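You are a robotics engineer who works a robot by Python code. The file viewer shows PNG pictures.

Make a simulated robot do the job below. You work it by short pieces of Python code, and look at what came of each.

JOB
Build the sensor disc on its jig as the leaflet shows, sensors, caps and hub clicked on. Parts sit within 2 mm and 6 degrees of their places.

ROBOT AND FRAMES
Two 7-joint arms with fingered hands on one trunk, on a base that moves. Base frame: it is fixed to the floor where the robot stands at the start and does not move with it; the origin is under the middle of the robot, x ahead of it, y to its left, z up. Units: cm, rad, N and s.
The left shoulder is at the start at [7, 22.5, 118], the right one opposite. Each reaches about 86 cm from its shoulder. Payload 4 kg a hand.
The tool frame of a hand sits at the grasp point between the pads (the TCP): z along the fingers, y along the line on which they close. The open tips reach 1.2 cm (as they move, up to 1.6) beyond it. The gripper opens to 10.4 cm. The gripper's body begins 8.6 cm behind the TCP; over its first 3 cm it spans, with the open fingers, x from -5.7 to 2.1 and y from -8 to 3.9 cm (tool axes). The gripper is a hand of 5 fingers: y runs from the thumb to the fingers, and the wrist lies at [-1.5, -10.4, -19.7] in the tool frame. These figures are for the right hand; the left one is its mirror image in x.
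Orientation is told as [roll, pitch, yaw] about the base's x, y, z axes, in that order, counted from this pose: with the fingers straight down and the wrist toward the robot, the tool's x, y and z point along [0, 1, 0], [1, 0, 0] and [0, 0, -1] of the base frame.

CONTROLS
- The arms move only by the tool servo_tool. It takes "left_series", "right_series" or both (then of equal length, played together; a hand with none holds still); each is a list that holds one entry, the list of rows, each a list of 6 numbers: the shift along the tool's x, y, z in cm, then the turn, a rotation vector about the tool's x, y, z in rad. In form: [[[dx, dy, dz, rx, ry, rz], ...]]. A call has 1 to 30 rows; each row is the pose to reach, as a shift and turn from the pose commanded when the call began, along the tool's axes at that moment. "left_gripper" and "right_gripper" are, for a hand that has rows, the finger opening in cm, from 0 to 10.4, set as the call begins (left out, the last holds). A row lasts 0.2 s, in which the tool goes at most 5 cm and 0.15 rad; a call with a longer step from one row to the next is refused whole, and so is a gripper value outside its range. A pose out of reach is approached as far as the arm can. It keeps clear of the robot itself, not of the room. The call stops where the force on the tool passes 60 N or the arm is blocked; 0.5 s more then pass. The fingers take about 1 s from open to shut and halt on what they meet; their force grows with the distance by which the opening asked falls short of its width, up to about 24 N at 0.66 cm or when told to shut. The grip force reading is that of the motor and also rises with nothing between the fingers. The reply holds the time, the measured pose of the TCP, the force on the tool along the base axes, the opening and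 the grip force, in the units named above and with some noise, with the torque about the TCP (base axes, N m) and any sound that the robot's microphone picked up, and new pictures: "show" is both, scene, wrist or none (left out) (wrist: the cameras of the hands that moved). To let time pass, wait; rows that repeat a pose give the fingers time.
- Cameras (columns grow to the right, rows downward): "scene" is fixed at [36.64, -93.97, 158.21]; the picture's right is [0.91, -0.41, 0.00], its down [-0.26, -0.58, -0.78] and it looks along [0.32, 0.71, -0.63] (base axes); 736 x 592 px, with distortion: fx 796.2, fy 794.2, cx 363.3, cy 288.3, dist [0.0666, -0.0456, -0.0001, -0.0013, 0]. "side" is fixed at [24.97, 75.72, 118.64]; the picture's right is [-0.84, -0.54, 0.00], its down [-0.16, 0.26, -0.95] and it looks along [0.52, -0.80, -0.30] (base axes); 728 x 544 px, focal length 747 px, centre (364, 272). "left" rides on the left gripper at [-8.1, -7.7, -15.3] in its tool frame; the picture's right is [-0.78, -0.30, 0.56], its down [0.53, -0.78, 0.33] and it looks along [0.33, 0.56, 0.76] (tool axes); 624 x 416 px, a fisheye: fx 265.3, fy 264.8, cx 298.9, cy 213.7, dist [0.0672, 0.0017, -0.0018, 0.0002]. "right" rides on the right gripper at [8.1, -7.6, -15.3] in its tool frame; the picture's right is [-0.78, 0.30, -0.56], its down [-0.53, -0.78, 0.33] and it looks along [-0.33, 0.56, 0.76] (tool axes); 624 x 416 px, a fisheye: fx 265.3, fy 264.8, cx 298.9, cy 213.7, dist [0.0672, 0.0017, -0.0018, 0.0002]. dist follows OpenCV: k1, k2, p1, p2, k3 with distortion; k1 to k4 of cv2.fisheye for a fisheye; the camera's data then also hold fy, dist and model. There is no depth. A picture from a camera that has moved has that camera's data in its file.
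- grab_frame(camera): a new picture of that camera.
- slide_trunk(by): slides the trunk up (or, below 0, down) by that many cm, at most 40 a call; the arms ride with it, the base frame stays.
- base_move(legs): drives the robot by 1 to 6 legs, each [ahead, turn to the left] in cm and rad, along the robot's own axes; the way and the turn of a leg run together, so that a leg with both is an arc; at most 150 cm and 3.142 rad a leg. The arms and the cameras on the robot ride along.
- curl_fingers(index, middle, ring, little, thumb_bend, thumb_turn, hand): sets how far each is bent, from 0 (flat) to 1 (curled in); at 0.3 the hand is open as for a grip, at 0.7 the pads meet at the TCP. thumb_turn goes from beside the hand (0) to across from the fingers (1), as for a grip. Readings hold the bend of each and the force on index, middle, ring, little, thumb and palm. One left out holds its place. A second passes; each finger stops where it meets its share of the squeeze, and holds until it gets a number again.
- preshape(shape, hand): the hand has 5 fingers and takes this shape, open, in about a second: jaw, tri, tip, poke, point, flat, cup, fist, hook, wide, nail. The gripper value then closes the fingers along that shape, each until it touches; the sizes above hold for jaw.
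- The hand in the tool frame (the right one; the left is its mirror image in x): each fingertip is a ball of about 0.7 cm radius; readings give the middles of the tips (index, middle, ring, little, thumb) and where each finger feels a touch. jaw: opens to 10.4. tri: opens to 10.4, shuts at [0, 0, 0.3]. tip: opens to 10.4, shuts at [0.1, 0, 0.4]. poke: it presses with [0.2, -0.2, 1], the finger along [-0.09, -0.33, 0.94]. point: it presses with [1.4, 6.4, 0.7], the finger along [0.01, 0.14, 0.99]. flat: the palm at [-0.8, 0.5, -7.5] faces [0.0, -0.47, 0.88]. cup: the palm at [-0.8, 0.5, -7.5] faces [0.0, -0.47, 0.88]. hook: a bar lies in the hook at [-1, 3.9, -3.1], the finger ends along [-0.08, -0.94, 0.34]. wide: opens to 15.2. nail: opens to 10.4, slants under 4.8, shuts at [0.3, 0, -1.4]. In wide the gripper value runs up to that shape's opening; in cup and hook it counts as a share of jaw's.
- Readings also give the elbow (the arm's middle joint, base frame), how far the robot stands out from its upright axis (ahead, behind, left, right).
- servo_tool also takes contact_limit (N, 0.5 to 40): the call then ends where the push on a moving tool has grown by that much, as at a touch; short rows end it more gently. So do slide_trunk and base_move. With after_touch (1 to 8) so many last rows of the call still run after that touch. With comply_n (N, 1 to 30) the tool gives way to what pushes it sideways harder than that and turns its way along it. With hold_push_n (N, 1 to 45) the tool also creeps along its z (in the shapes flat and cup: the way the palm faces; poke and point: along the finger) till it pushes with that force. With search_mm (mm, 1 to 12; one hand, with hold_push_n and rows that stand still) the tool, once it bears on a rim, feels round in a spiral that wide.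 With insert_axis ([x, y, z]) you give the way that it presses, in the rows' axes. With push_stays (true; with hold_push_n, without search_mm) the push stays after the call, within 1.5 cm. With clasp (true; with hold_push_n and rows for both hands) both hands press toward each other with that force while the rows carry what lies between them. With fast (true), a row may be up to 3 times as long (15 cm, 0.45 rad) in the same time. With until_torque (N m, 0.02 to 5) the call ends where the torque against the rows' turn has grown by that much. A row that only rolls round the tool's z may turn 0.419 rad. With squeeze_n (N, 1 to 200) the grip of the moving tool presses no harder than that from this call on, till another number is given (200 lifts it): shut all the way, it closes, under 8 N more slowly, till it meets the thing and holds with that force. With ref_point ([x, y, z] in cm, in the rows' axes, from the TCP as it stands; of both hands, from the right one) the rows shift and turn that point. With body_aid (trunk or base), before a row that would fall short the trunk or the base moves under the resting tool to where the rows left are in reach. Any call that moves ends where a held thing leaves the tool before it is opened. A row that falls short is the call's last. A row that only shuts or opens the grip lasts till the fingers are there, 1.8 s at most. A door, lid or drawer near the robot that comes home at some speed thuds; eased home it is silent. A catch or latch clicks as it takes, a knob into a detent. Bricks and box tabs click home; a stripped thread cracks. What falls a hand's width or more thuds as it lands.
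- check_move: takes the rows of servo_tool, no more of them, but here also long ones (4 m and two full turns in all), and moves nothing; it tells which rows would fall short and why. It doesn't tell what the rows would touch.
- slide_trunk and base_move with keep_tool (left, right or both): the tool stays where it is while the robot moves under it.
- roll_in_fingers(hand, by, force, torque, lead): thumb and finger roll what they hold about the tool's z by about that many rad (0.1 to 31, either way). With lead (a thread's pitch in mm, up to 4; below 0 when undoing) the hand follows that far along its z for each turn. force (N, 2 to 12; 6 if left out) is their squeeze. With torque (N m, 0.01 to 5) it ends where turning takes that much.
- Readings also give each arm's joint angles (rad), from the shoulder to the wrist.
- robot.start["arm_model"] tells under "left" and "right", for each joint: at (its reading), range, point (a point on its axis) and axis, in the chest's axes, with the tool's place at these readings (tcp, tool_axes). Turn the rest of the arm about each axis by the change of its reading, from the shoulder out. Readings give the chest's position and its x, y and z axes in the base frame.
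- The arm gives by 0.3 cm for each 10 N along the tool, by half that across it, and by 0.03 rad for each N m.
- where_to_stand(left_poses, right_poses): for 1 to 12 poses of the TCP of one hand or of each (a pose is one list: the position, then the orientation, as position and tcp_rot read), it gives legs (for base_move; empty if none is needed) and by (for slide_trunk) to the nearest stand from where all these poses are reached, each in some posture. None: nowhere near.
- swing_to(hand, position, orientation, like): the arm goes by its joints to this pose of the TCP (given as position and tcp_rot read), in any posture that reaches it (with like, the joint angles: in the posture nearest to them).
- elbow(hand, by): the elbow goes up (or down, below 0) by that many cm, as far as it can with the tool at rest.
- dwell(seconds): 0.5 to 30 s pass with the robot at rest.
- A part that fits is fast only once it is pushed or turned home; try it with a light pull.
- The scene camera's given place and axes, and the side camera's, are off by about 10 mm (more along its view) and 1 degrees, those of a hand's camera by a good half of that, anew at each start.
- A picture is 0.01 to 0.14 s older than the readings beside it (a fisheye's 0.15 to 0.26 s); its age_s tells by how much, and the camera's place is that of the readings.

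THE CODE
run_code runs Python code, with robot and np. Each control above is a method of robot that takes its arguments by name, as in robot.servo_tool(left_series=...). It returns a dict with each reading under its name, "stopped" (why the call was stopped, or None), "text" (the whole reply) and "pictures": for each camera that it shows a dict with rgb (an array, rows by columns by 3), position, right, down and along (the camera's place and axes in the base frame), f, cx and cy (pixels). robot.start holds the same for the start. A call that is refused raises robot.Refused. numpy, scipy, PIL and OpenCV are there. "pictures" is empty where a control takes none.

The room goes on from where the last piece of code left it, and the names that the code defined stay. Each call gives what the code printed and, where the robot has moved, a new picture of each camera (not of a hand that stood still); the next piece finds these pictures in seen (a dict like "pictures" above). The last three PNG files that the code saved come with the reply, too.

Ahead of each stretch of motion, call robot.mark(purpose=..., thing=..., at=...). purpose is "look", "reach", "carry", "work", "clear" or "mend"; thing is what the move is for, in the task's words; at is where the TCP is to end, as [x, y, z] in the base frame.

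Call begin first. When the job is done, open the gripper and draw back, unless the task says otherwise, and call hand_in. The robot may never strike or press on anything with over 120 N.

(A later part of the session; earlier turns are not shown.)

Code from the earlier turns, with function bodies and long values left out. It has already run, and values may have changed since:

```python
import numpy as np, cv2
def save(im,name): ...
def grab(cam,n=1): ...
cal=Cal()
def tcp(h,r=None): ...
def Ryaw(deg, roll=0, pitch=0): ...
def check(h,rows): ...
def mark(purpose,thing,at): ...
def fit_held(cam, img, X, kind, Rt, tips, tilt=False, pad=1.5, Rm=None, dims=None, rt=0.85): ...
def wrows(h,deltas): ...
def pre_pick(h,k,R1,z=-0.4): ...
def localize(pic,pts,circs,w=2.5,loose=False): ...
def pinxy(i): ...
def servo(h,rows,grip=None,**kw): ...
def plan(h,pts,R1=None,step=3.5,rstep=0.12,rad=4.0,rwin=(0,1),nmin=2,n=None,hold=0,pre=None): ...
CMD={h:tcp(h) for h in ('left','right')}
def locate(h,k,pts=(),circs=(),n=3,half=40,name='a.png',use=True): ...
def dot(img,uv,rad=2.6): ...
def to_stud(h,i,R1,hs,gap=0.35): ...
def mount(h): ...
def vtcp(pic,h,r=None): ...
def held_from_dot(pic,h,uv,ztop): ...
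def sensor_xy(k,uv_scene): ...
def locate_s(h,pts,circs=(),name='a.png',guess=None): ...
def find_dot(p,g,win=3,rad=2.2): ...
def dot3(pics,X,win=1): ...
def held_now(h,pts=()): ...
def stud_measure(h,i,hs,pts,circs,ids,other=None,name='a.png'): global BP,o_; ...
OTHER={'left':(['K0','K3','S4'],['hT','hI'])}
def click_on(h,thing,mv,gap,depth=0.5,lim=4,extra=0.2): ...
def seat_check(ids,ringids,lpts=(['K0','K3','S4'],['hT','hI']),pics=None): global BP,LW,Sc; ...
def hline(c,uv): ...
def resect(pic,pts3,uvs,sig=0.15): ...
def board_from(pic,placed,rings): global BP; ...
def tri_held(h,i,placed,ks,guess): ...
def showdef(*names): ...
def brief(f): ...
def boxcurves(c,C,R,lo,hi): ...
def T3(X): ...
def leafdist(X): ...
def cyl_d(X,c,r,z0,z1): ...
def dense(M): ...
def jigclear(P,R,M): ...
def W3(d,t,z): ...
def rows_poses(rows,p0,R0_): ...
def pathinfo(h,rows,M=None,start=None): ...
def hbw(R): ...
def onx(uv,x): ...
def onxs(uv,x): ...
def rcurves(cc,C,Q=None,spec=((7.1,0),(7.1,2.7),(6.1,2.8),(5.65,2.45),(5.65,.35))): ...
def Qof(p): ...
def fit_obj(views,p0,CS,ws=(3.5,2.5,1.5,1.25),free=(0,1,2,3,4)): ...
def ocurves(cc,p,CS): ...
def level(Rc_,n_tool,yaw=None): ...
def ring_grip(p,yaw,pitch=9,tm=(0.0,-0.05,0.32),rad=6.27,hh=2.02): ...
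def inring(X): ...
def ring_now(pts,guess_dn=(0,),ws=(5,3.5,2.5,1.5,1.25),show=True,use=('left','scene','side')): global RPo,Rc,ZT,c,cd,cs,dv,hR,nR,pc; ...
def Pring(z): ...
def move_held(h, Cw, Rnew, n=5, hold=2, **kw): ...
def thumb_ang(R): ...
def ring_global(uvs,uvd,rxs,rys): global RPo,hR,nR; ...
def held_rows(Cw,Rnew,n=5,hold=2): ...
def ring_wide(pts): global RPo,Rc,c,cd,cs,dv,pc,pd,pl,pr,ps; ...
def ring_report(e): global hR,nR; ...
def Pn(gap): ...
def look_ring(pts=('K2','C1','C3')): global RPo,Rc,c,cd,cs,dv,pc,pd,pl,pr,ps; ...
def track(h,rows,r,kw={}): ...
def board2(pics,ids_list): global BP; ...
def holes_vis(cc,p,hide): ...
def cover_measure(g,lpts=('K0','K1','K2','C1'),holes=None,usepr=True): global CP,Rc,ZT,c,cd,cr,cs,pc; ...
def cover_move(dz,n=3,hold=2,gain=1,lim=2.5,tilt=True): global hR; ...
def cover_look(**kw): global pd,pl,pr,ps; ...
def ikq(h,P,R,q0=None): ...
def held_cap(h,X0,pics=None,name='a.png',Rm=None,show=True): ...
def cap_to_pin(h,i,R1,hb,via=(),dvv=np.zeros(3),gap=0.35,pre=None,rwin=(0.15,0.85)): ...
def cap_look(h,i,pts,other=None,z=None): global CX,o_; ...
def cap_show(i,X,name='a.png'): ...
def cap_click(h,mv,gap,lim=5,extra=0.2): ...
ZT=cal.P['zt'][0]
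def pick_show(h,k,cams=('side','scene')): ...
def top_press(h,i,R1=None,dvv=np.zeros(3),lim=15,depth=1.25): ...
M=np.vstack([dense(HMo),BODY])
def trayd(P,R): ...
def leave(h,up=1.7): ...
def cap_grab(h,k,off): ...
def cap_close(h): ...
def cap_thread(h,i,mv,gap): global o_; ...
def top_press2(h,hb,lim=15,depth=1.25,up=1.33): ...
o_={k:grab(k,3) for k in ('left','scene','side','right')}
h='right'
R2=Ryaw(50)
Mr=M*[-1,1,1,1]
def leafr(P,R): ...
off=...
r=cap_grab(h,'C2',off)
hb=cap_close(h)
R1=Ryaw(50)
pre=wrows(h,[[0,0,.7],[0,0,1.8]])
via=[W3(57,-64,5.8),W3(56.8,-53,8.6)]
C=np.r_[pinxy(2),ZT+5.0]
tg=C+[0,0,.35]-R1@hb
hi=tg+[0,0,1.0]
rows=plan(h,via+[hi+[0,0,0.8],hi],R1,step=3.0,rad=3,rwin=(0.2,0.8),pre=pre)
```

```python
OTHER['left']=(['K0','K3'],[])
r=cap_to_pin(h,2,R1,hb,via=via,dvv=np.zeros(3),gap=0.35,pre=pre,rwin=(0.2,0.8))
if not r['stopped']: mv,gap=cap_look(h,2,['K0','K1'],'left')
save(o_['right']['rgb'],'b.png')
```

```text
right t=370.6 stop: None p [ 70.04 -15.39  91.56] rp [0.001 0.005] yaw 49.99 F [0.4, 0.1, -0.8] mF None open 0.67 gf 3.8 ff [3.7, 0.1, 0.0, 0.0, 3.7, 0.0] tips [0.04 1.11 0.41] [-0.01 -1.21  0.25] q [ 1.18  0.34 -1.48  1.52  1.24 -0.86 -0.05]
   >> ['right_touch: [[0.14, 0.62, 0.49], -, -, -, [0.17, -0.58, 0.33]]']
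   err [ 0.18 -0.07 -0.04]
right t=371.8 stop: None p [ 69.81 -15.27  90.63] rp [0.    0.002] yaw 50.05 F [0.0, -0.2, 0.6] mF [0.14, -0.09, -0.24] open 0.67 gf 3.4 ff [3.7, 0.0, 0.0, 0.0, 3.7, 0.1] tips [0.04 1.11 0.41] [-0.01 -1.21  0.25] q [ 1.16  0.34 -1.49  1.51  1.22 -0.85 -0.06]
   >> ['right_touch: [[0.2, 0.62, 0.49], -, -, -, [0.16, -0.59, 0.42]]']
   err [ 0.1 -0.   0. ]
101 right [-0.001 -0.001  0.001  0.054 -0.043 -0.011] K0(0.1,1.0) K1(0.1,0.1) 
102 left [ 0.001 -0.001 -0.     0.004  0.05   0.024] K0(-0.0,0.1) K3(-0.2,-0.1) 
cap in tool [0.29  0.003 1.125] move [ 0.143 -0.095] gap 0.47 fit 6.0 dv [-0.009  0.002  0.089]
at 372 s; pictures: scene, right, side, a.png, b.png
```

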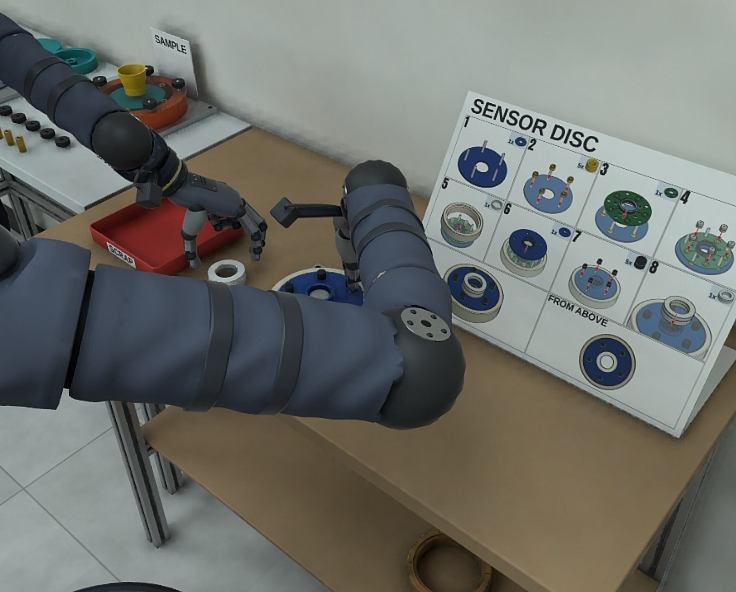

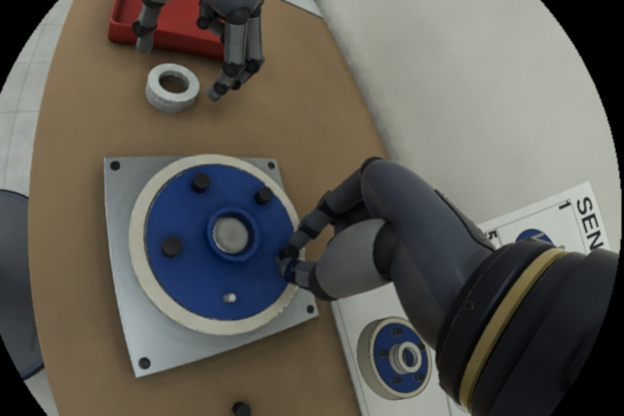

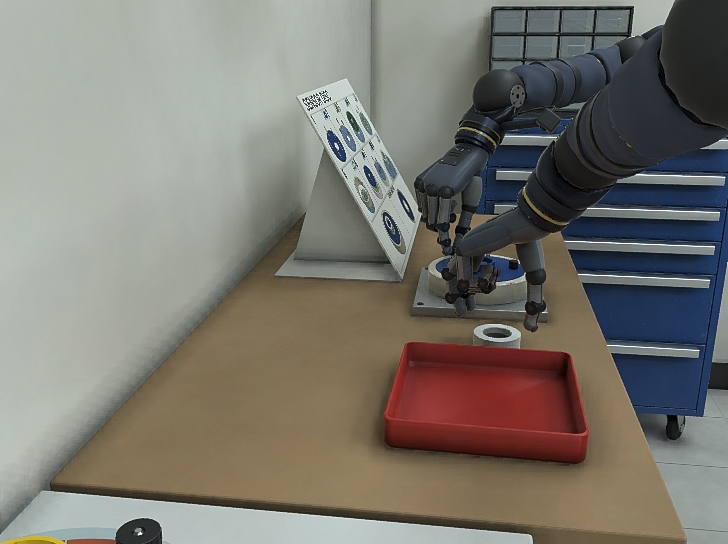

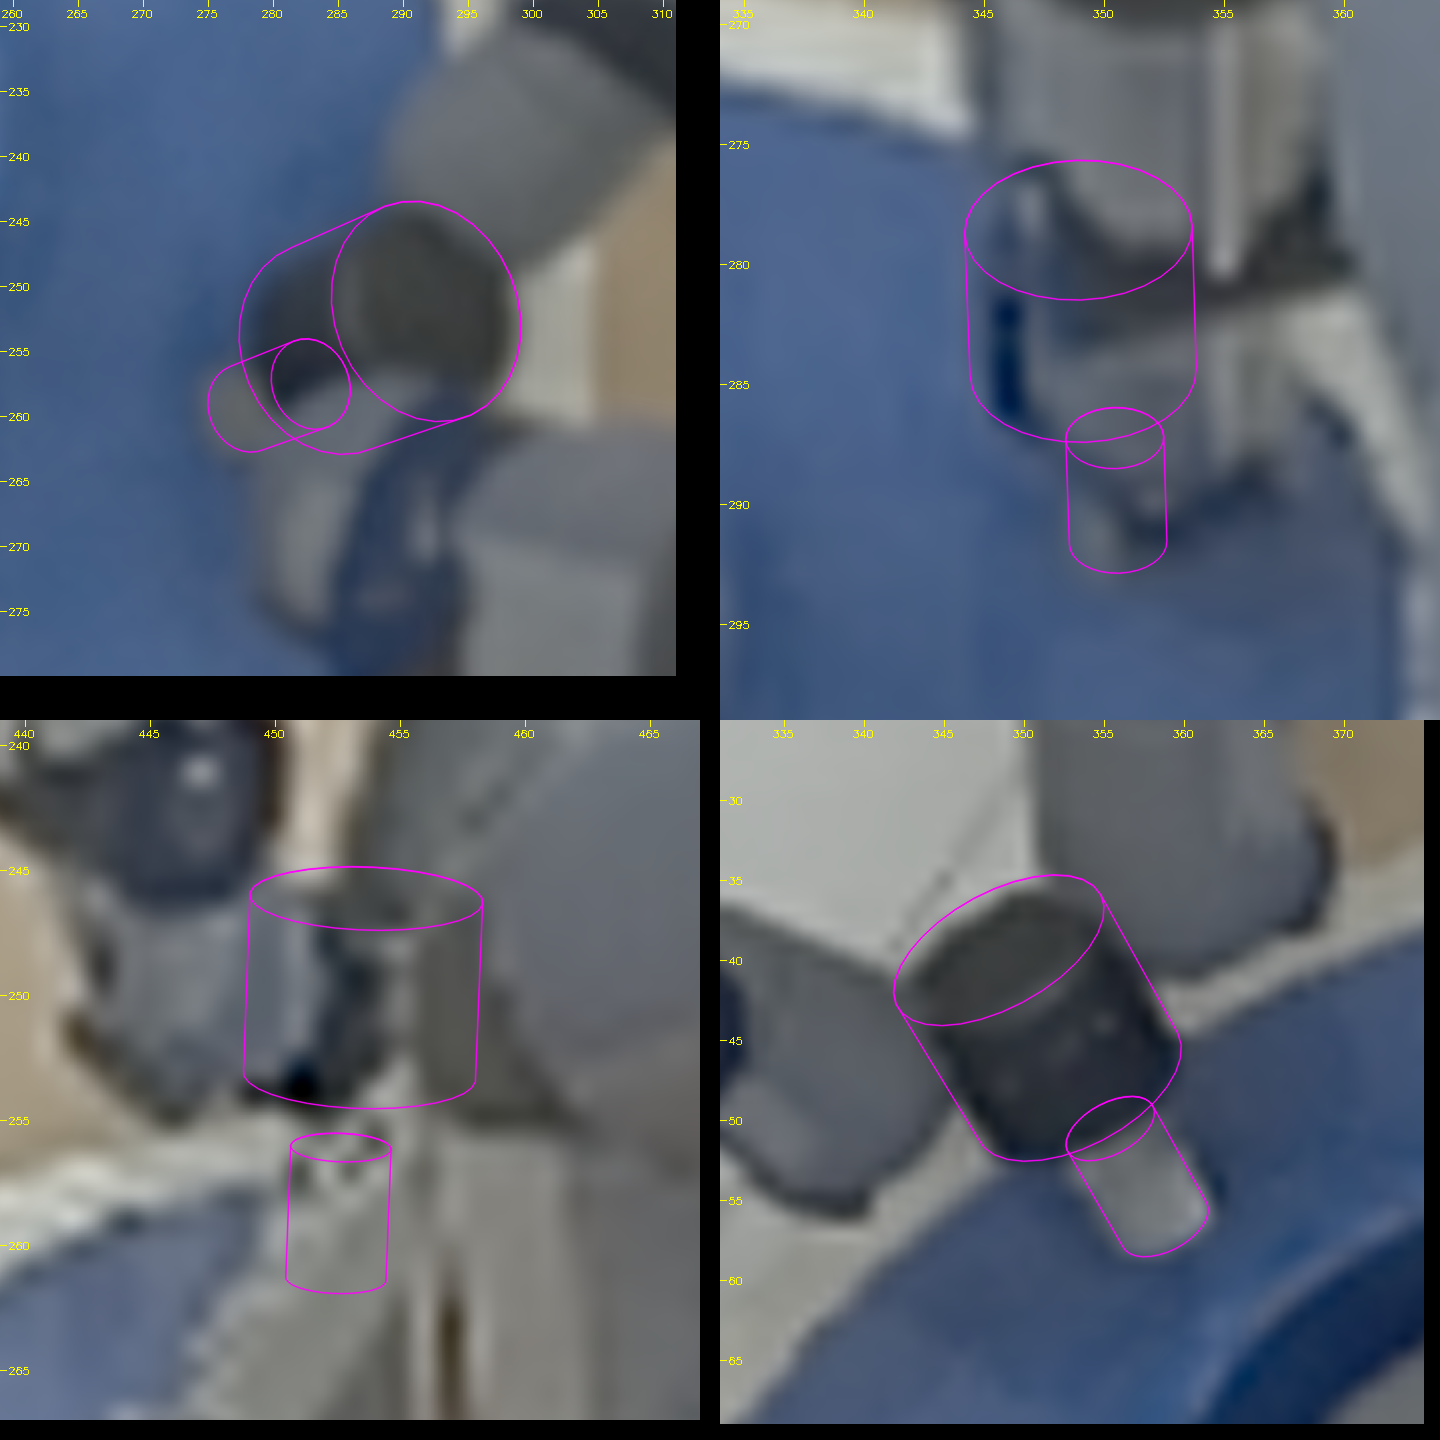

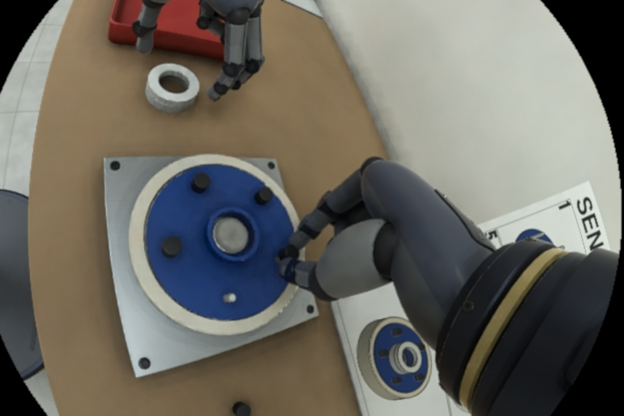

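```python
def cap_two(h,i,pts,other,opts):
    global o_
    o_={k:grab(k,4) for k in (h,'scene','side',other)}; localize(o_[h],pts,[]); localize(o_[other],opts,[]); ZT=cal.P['zt'][0]
    pc,Rc=vtcp(o_[h],h); X0=pc+Rc@hb; tp=pc+np.array([[0,1.3,.35],[0,-1.4,.3]])@Rc.T; rays=[]
    for k in (h,other):
        c=cal.cam(o_[k]); X,Q,e=fit_held(c,o_[k]['f32'],X0,'C',None,tp,pad=2.5,rt=0.85 if k==h else 0.7); m=X+[0,0,.5]; u=(m-c.t)/np.linalg.norm(m-c.t); rays.append((c.t,u)); print(k,X-np.r_[pinxy(i),ZT+5],round(e,1))
    A=sum(np.eye(3)-np.outer(u,u) for _,u in rays); b=sum((np.eye(3)-np.outer(u,u))@t for t,u in rays); X=np.linalg.solve(A,b)-[0,0,.5]
    C=np.r_[pinxy(i),ZT+5.0]; print('in tool',(X-pc)@Rc,'move',C[:2]-X[:2],'gap %.2f'%(X[2]-C[2])); cap_show(i,X); return C[:2]-X[:2],X[2]-C[2]
mv,gap=cap_two(h,2,['K0','K1','K2','K3','C1'],'left',['K0','K3','K1'])
```

```text
103 right [-0.001 -0.001  0.     0.061 -0.064 -0.033] K0(-0.1,0.6) K1(0.1,-0.1) K2(-0.0,0.1) K3(0.1,0.6) 
104 left [ 0.    -0.001 -0.     0.001  0.05   0.027] K0(-0.0,0.1) K3(-0.1,-0.1) K1(-0.0,-0.0) 
right [-0.132  0.067  0.443] 5.6
left [-0.211  0.117  0.443] 11.2
in tool [0.261 0.022 1.187] move [ 0.102 -0.084] gap 0.38
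at 372 s; pictures: a.png
```

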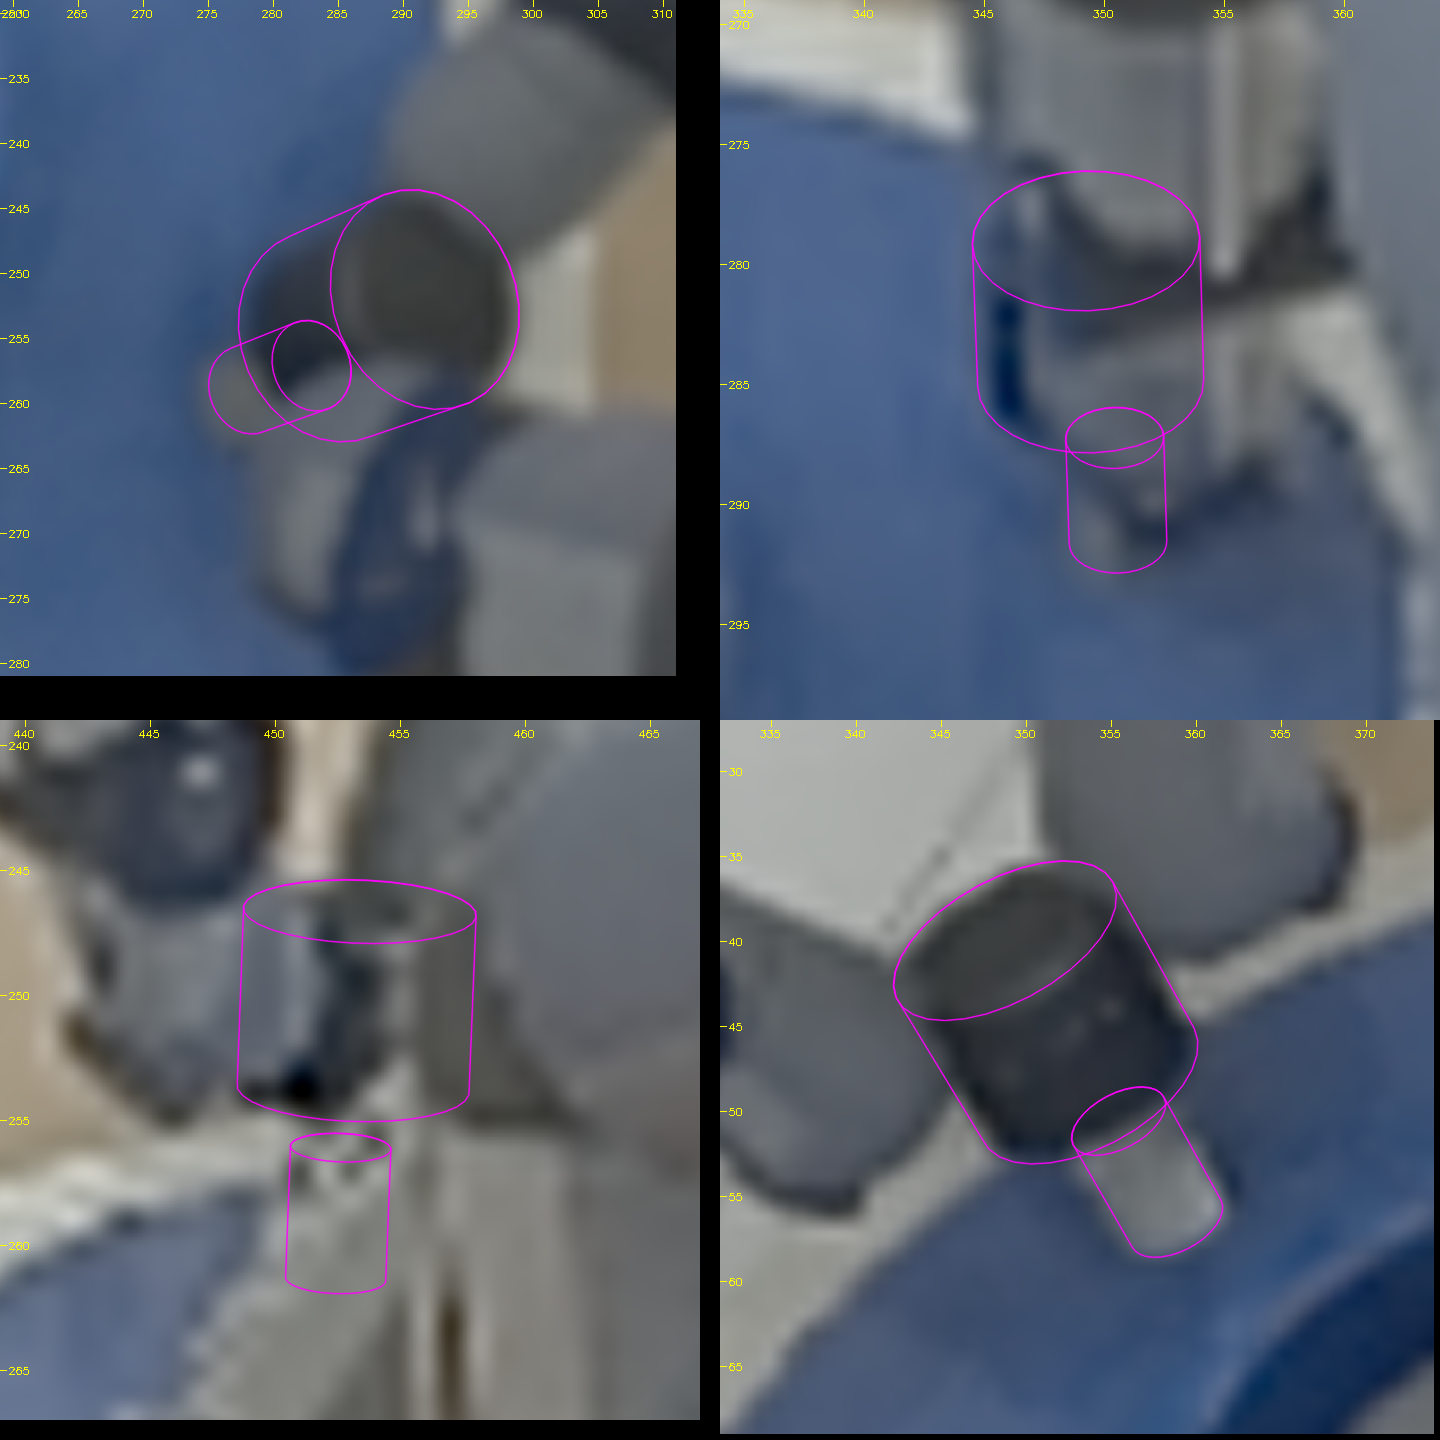

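```python
def cap_thread(h,i,mv,gap,other):
    z0=tcp(h)[0][2]; D=gap+0.77-0.08; mark('work','cap',tcp(h)[0]+np.r_[mv,-D])
    g=max(gap-0.12,0.05); zs=np.r_[g*0.3,g*0.7,g,np.linspace(g,D,7)[1:]]
    r=servo(h,wrows(h,[np.r_[mv*min(1,(k+1)/1.5),-z] for k,z in enumerate(zs)]),contact_limit=3)
    print('above seat %.2f'%(gap+0.77-(z0-tcp(h)[0][2])))
    global o_
    o_={k:grab(k,3) for k in (h,'scene','side',other)}; localize(o_[other],*OTHER[other]); cap_show(i,np.r_[pinxy(i),cal.P['zt'][0]+4.23+0.2]); return r
r=cap_thread(h,2,np.array([0.085,-0.09]),0.38,'left')
```

```text
right t=374.1 stop: None p [ 69.89 -15.41  89.61] rp [-0.002  0.002] yaw 50.05 F [-0.1, -0.5, 1.6] mF None open 0.68 gf 4.0 ff [3.9, 0.0, 0.1, 0.0, 4.1, 0.1] tips [0.04 1.11 0.41] [-0.01 -1.21  0.25] q [ 1.14  0.33 -1.49  1.49  1.22 -0.83 -0.07]
   >> ['right_touch: [[0.14, 0.61, 0.5], -, -, -, [0.07, -0.57, 0.4]]']
   err [ 0.07 -0.05  0.05]
above seat 0.13
105 left [ 0.001 -0.001 -0.     0.008  0.06   0.018] K0(-0.0,0.1) K3(-0.1,-0.0)
at 374 s; pictures: scene, right, side, a.png
```

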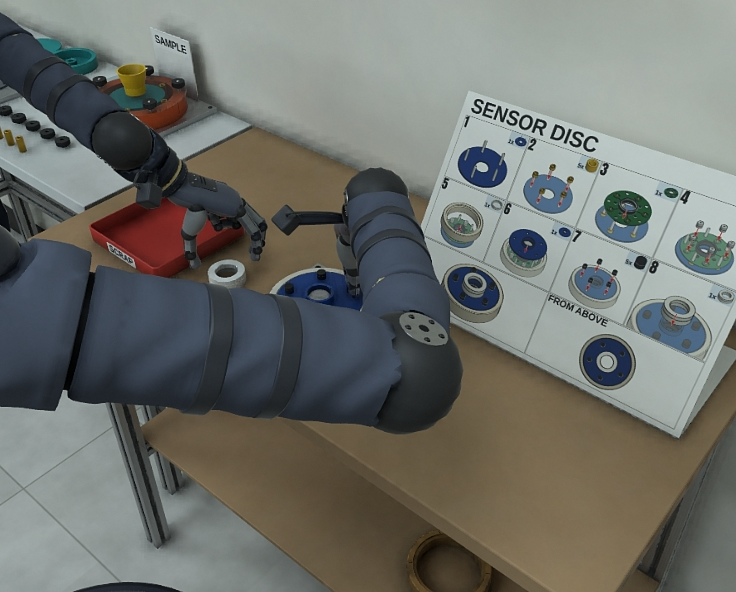

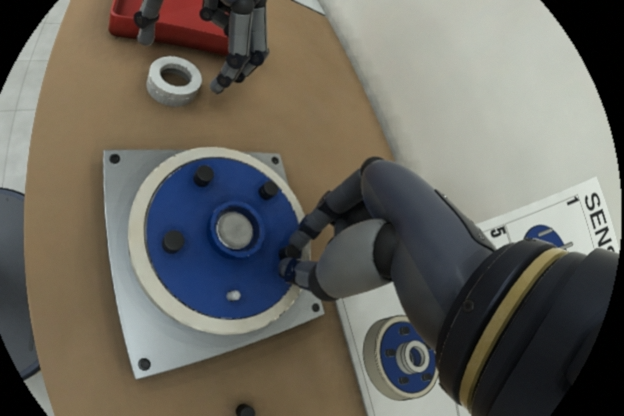

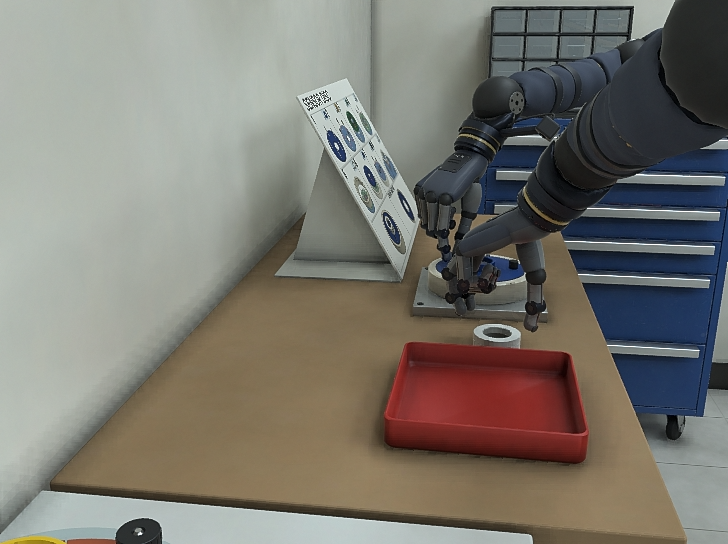

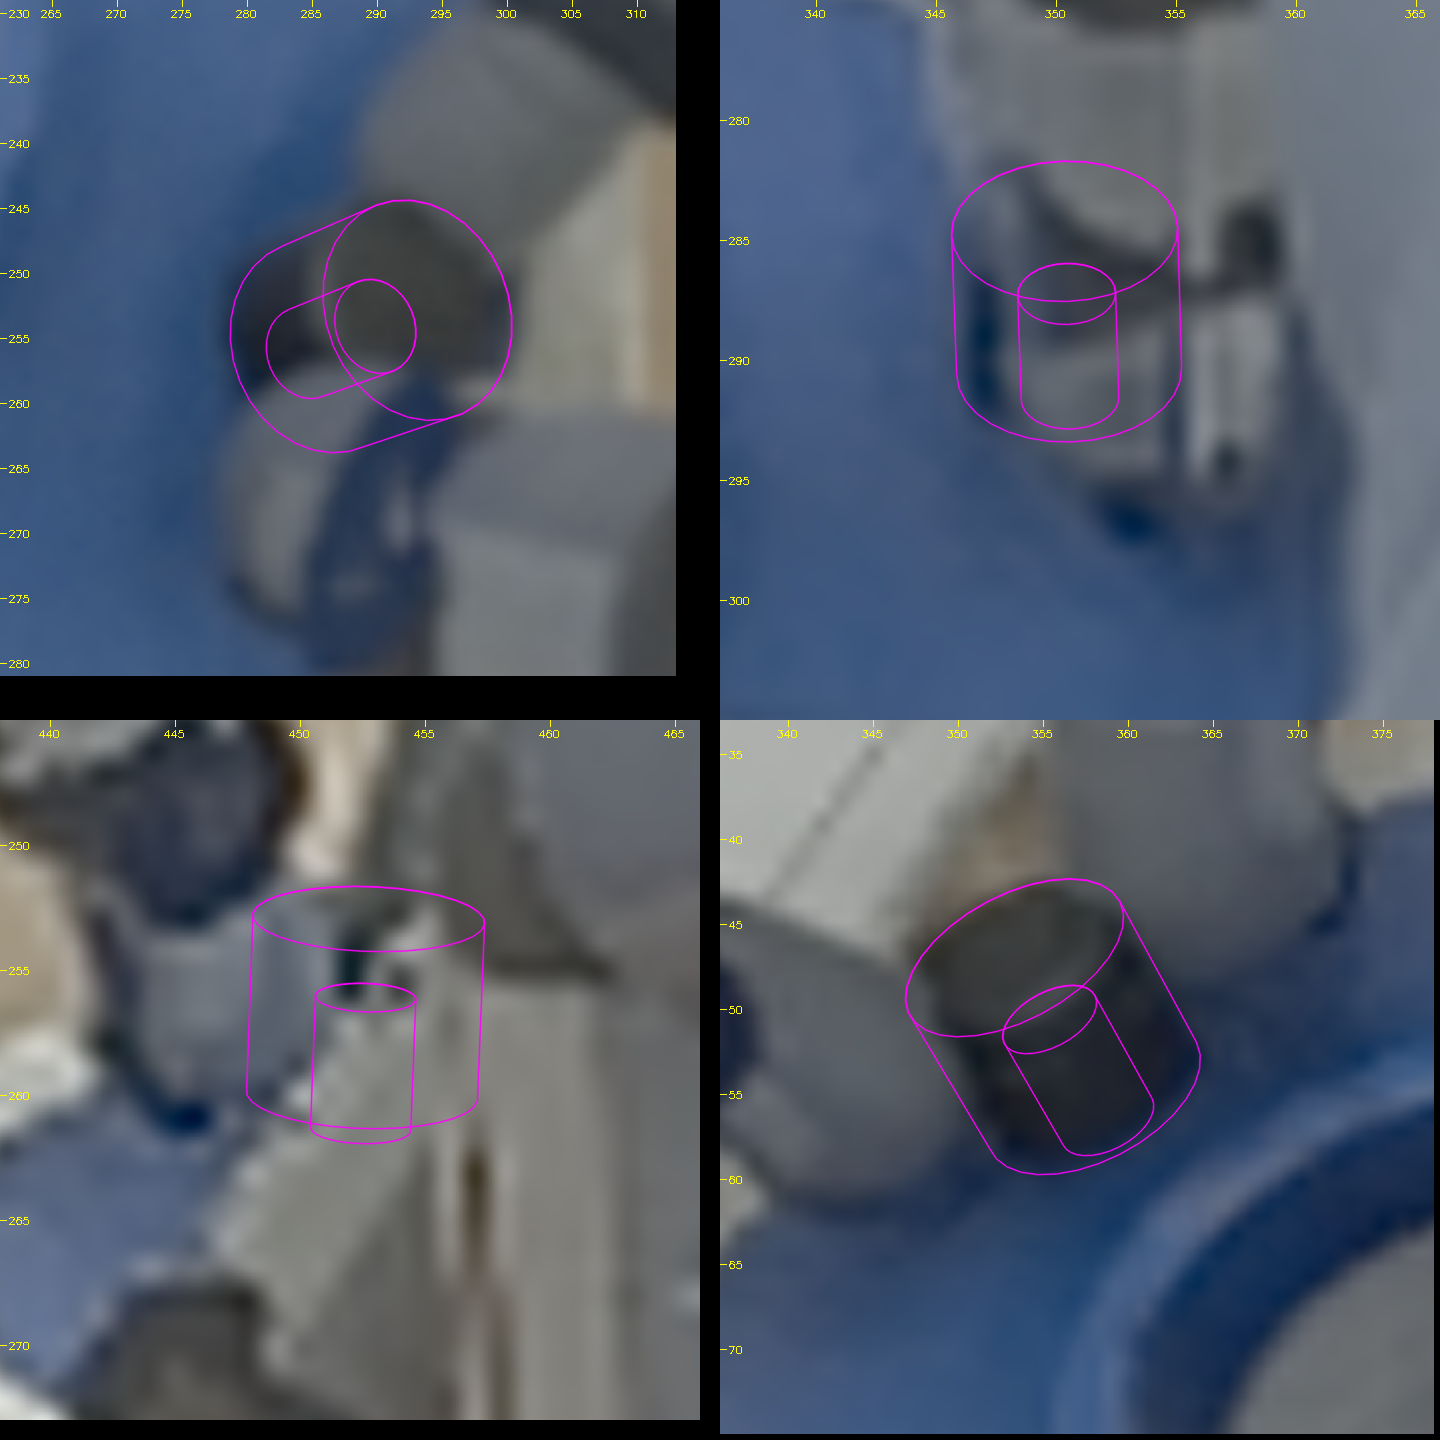

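```python
r=top_press2(h,np.array([0.2,0.03,0]),up=1.35)
o_={k:grab(k,3) for k in ('right','scene','side','left')}
cap_show(2,np.r_[pinxy(2),ZT+4.23])
```

```text
right t=376.1 stop: None p [ 69.7  -15.41  90.96] rp [-0.002  0.002] yaw 50.05 F [0.4, 0.4, 0.9] mF None open 1.38 gf 0.0 ff [0.0, 0.0, 0.0, 0.0, 0.0, 0.1] tips [-0.01  1.5   0.4 ] [ 0.   -1.6   0.35] q [ 1.16  0.34 -1.48  1.52  1.22 -0.86 -0.05]
   err [-0.   -0.1   0.04]
nails over table 5.75
right t=378.6 stop: None p [ 69.79 -15.32  90.42] rp [-0.002 -0.006] yaw 49.99 F [0.6, -1.9, 11.2] mF None open 0.03 gf 9.6 ff [0.1, 0.0, 0.1, 0.1, 0.1, 0.0] tips [0.2  0.43 0.44] [-0.05 -0.5   0.25] q [ 1.15  0.33 -1.48  1.51  1.21 -0.84 -0.06]
   >> ['heard: snap']
   err [0.09 0.01 0.74]
SNAP tips over table 5.21
at 379 s; pictures: scene, right, side, a.png
```

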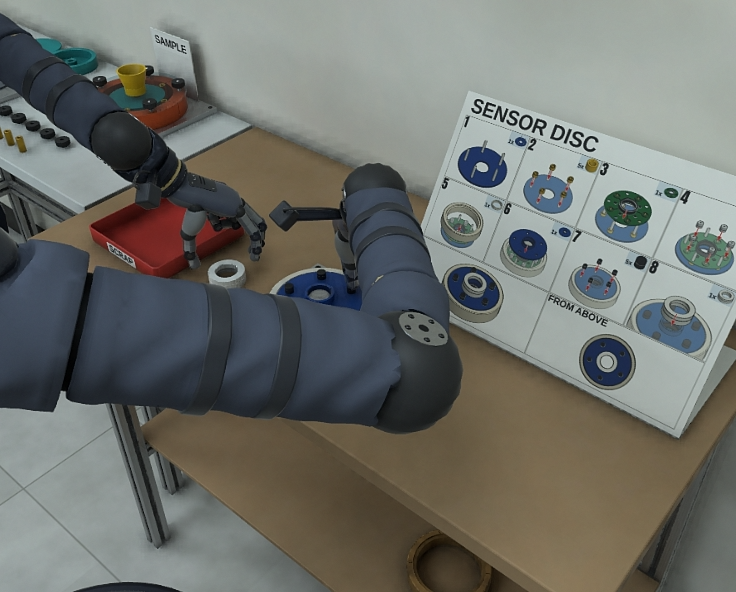

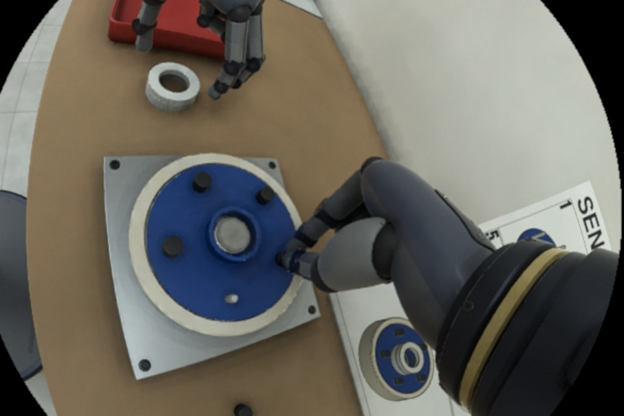

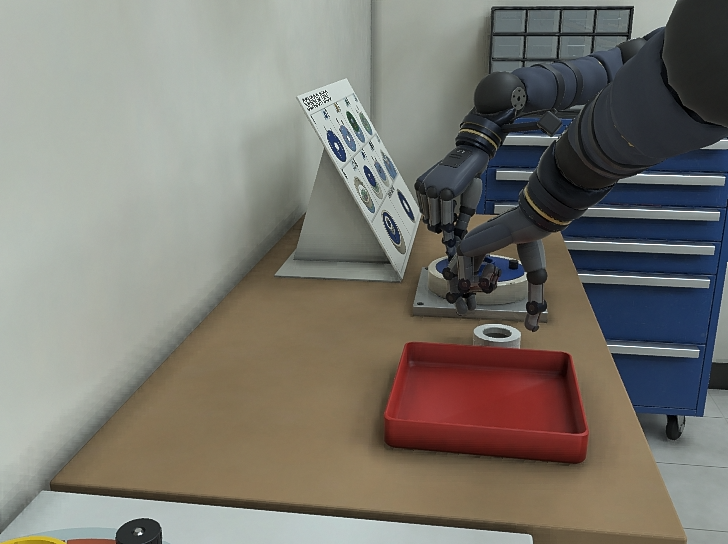

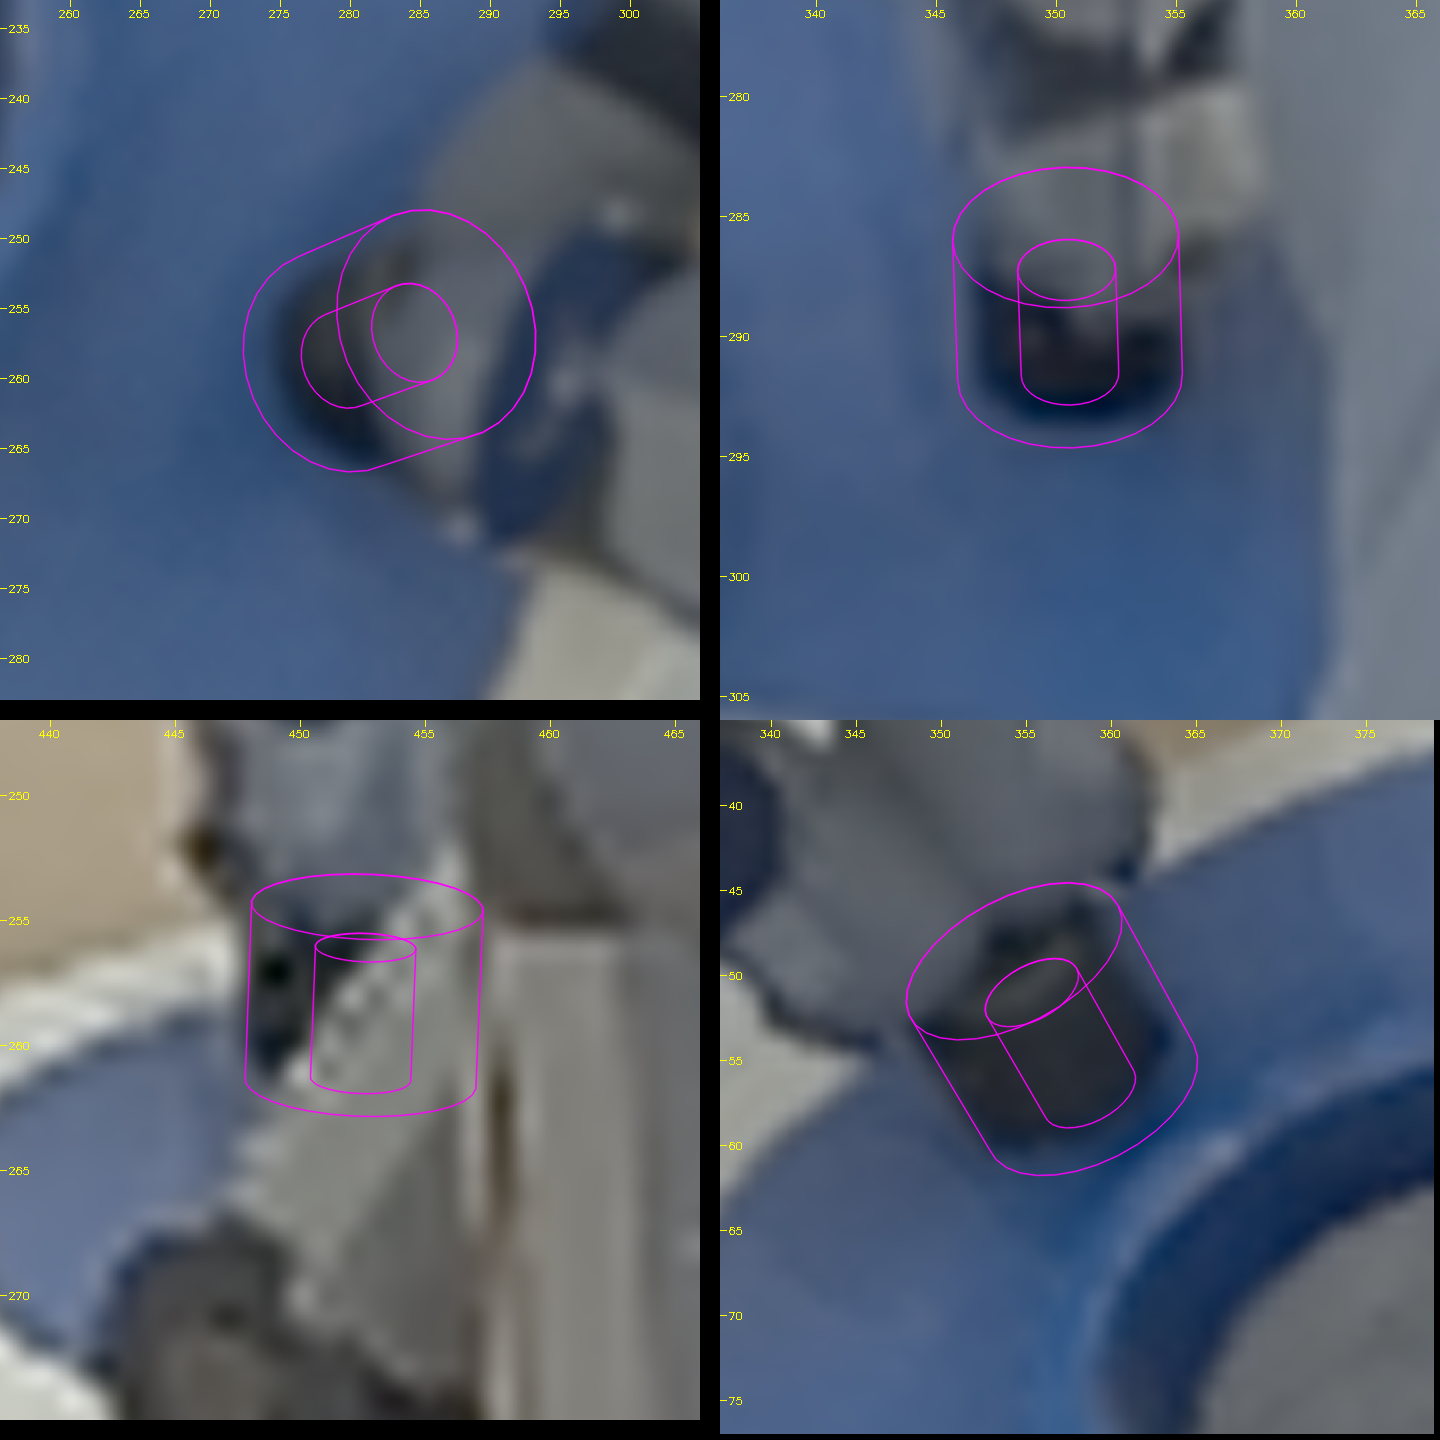

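```python
R2=Ryaw(35); tg=pre_pick(h,'C1',R2,2.6)
def jigr(P,R):
    W=P+Mr[:,:3]@R.T; return round(float(min((cyl_d(W,cal.P['J'],7.2,ZT,ZT+4.3)-Mr[:,3]).min(),(cyl_d(W,cal.P['J'],5.2,ZT,ZT+5.4)-Mr[:,3]).min())),1)
print('jig at pick',jigr(pre_pick(h,'C1',R2,1.1),R2))
leave(h,1.6)
rows=plan(h,[W3(54,-50,8.0),tg+[0,0,2.5],tg],R2,step=3.0,rad=3,rwin=(0,0.8),hold=2)
print([jigr(P,R) for P,R in rows_poses(rows,*CMD[h])]); ck=check(h,rows); print(ck)
assert min(jigr(P,R) for P,R in rows_poses(rows,*CMD[h]))>1.0
mark('reach','cap',tg)
r=servo(h,rows,grip=2.3)
if not r['stopped']: off=locate(h,'C1',['K1','K2'])
```

```text
jig at pick 3.6
right t=379.4 stop: None p [ 69.69 -15.44  92.12] rp [-0.003  0.001] yaw 49.99 F [0.4, 0.6, 0.5] mF None open 0.03 gf 9.6 ff [0.1, 0.0, 0.1, 0.0, 0.1, 0.0] tips [0.12 0.5  0.36] [-0.05 -0.5   0.25] q [ 1.19  0.35 -1.49  1.54  1.24 -0.87 -0.04]
   err [-0.02 -0.12  0.1 ]
[1.6, 1.7, 2.5, 2.8, 3.8, 4.2, 3.8, 3.8, 3.8]
every row is in reach
right fingertips at the last pose, as now bent (base frame): [[70.0, -27.5, 86.4], [70.5, -28.7, 92.6], [71.9, -29.6, 93.3], [72.9, -30.3, 93.8], [69.8, -28.5, 86.5]]
right t=381.5 stop: None p [ 70.05 -28.12  86.85] rp [ 0.003 -0.003] yaw 35.32 F [-0.2, -0.2, 0.5] mF [-0.06, -0.02, 0.14] open 2.1 gf 0.0 ff [0.0, 0.0, 0.0, 0.0, 0.0, 0.1] tips [-0.04  1.93  0.38] [ 0.02 -1.98  0.24] q [ 1.04  0.68 -1.49  1.73  1.02 -0.75  0.17]
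   err [ 0.14 -0.11  0.12]
106 right [-0.001  0.     0.001 -0.005 -0.048 -0.049] K1(0.0,0.4) K2(-0.2,0.2) C1(-0.0,-0.1) 
C1 in tool [ 0.124 -0.098  2.287] fit 2.3 tips mid [-0.01  -0.025  0.31 ]
at 382 s; pictures: scene, right, side, a.png
```

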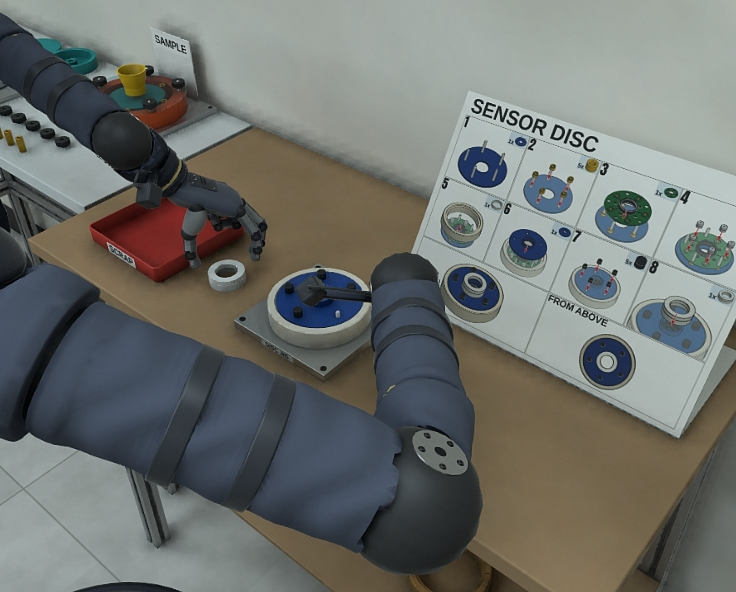

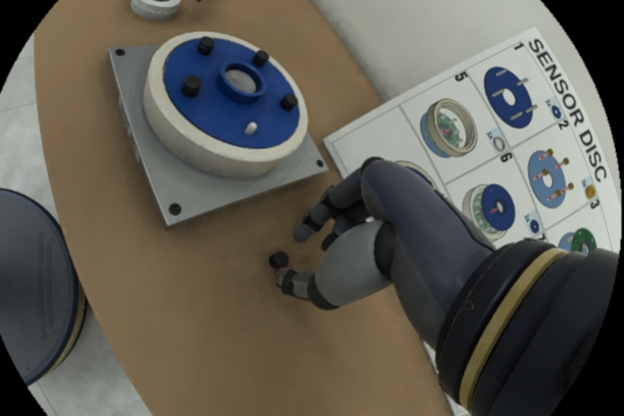

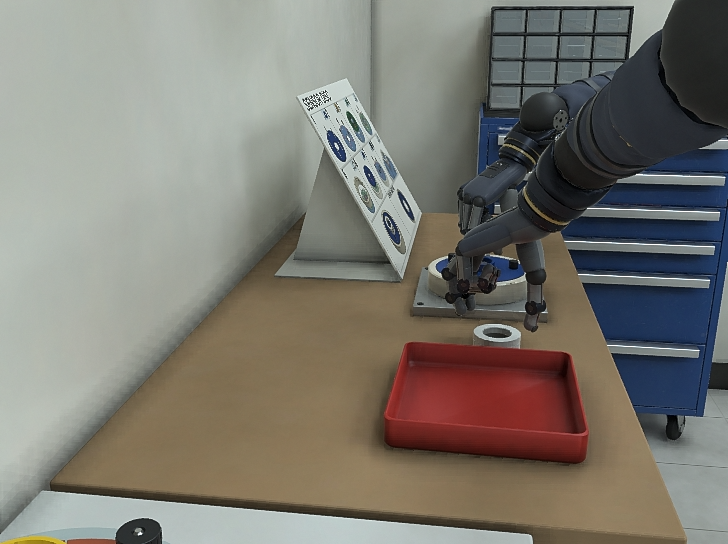

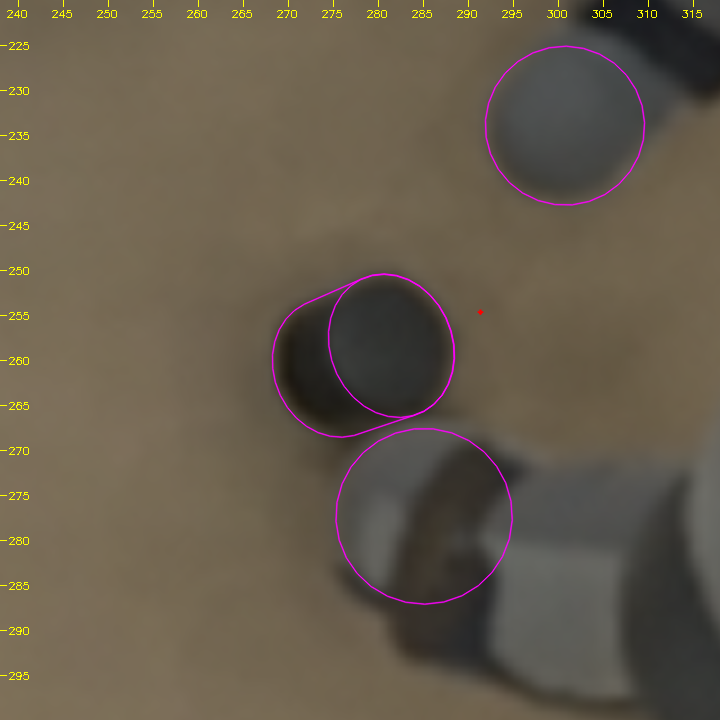

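```python
r=cap_grab(h,'C1',off+[0.03,0,0])
```

```text
[-0.099  0.019 -1.737]
right t=383.1 stop: stopped in row 5 (right hand): the force on the tool changed by as much as was asked; the commanded pose now lies on the row's line, as far along as the tool got p [ 69.89 -27.99  85.28] rp [ 0.004 -0.002] yaw 34.86 F [-0.1, 0.1, -0.2] mF None open 2.11 gf 0.1 ff [0.3, 0.1, 0.0, 0.0, 0.2, 0.0] tips [-0.04  1.93  0.38] [ 0.02 -1.98  0.24] q [ 1.02  0.66 -1.49  1.71  0.99 -0.73  0.18]
   >> ["stopped in row 5 (right hand): the force on the tool changed by as much as was asked; the commanded pose now lies on the row's line, as far along as the tool got"]
tips over table [0.771 0.895] cap in tool [ 0.087 -0.094  0.293]
at 383 s; pictures: scene, right, side, a.png
```

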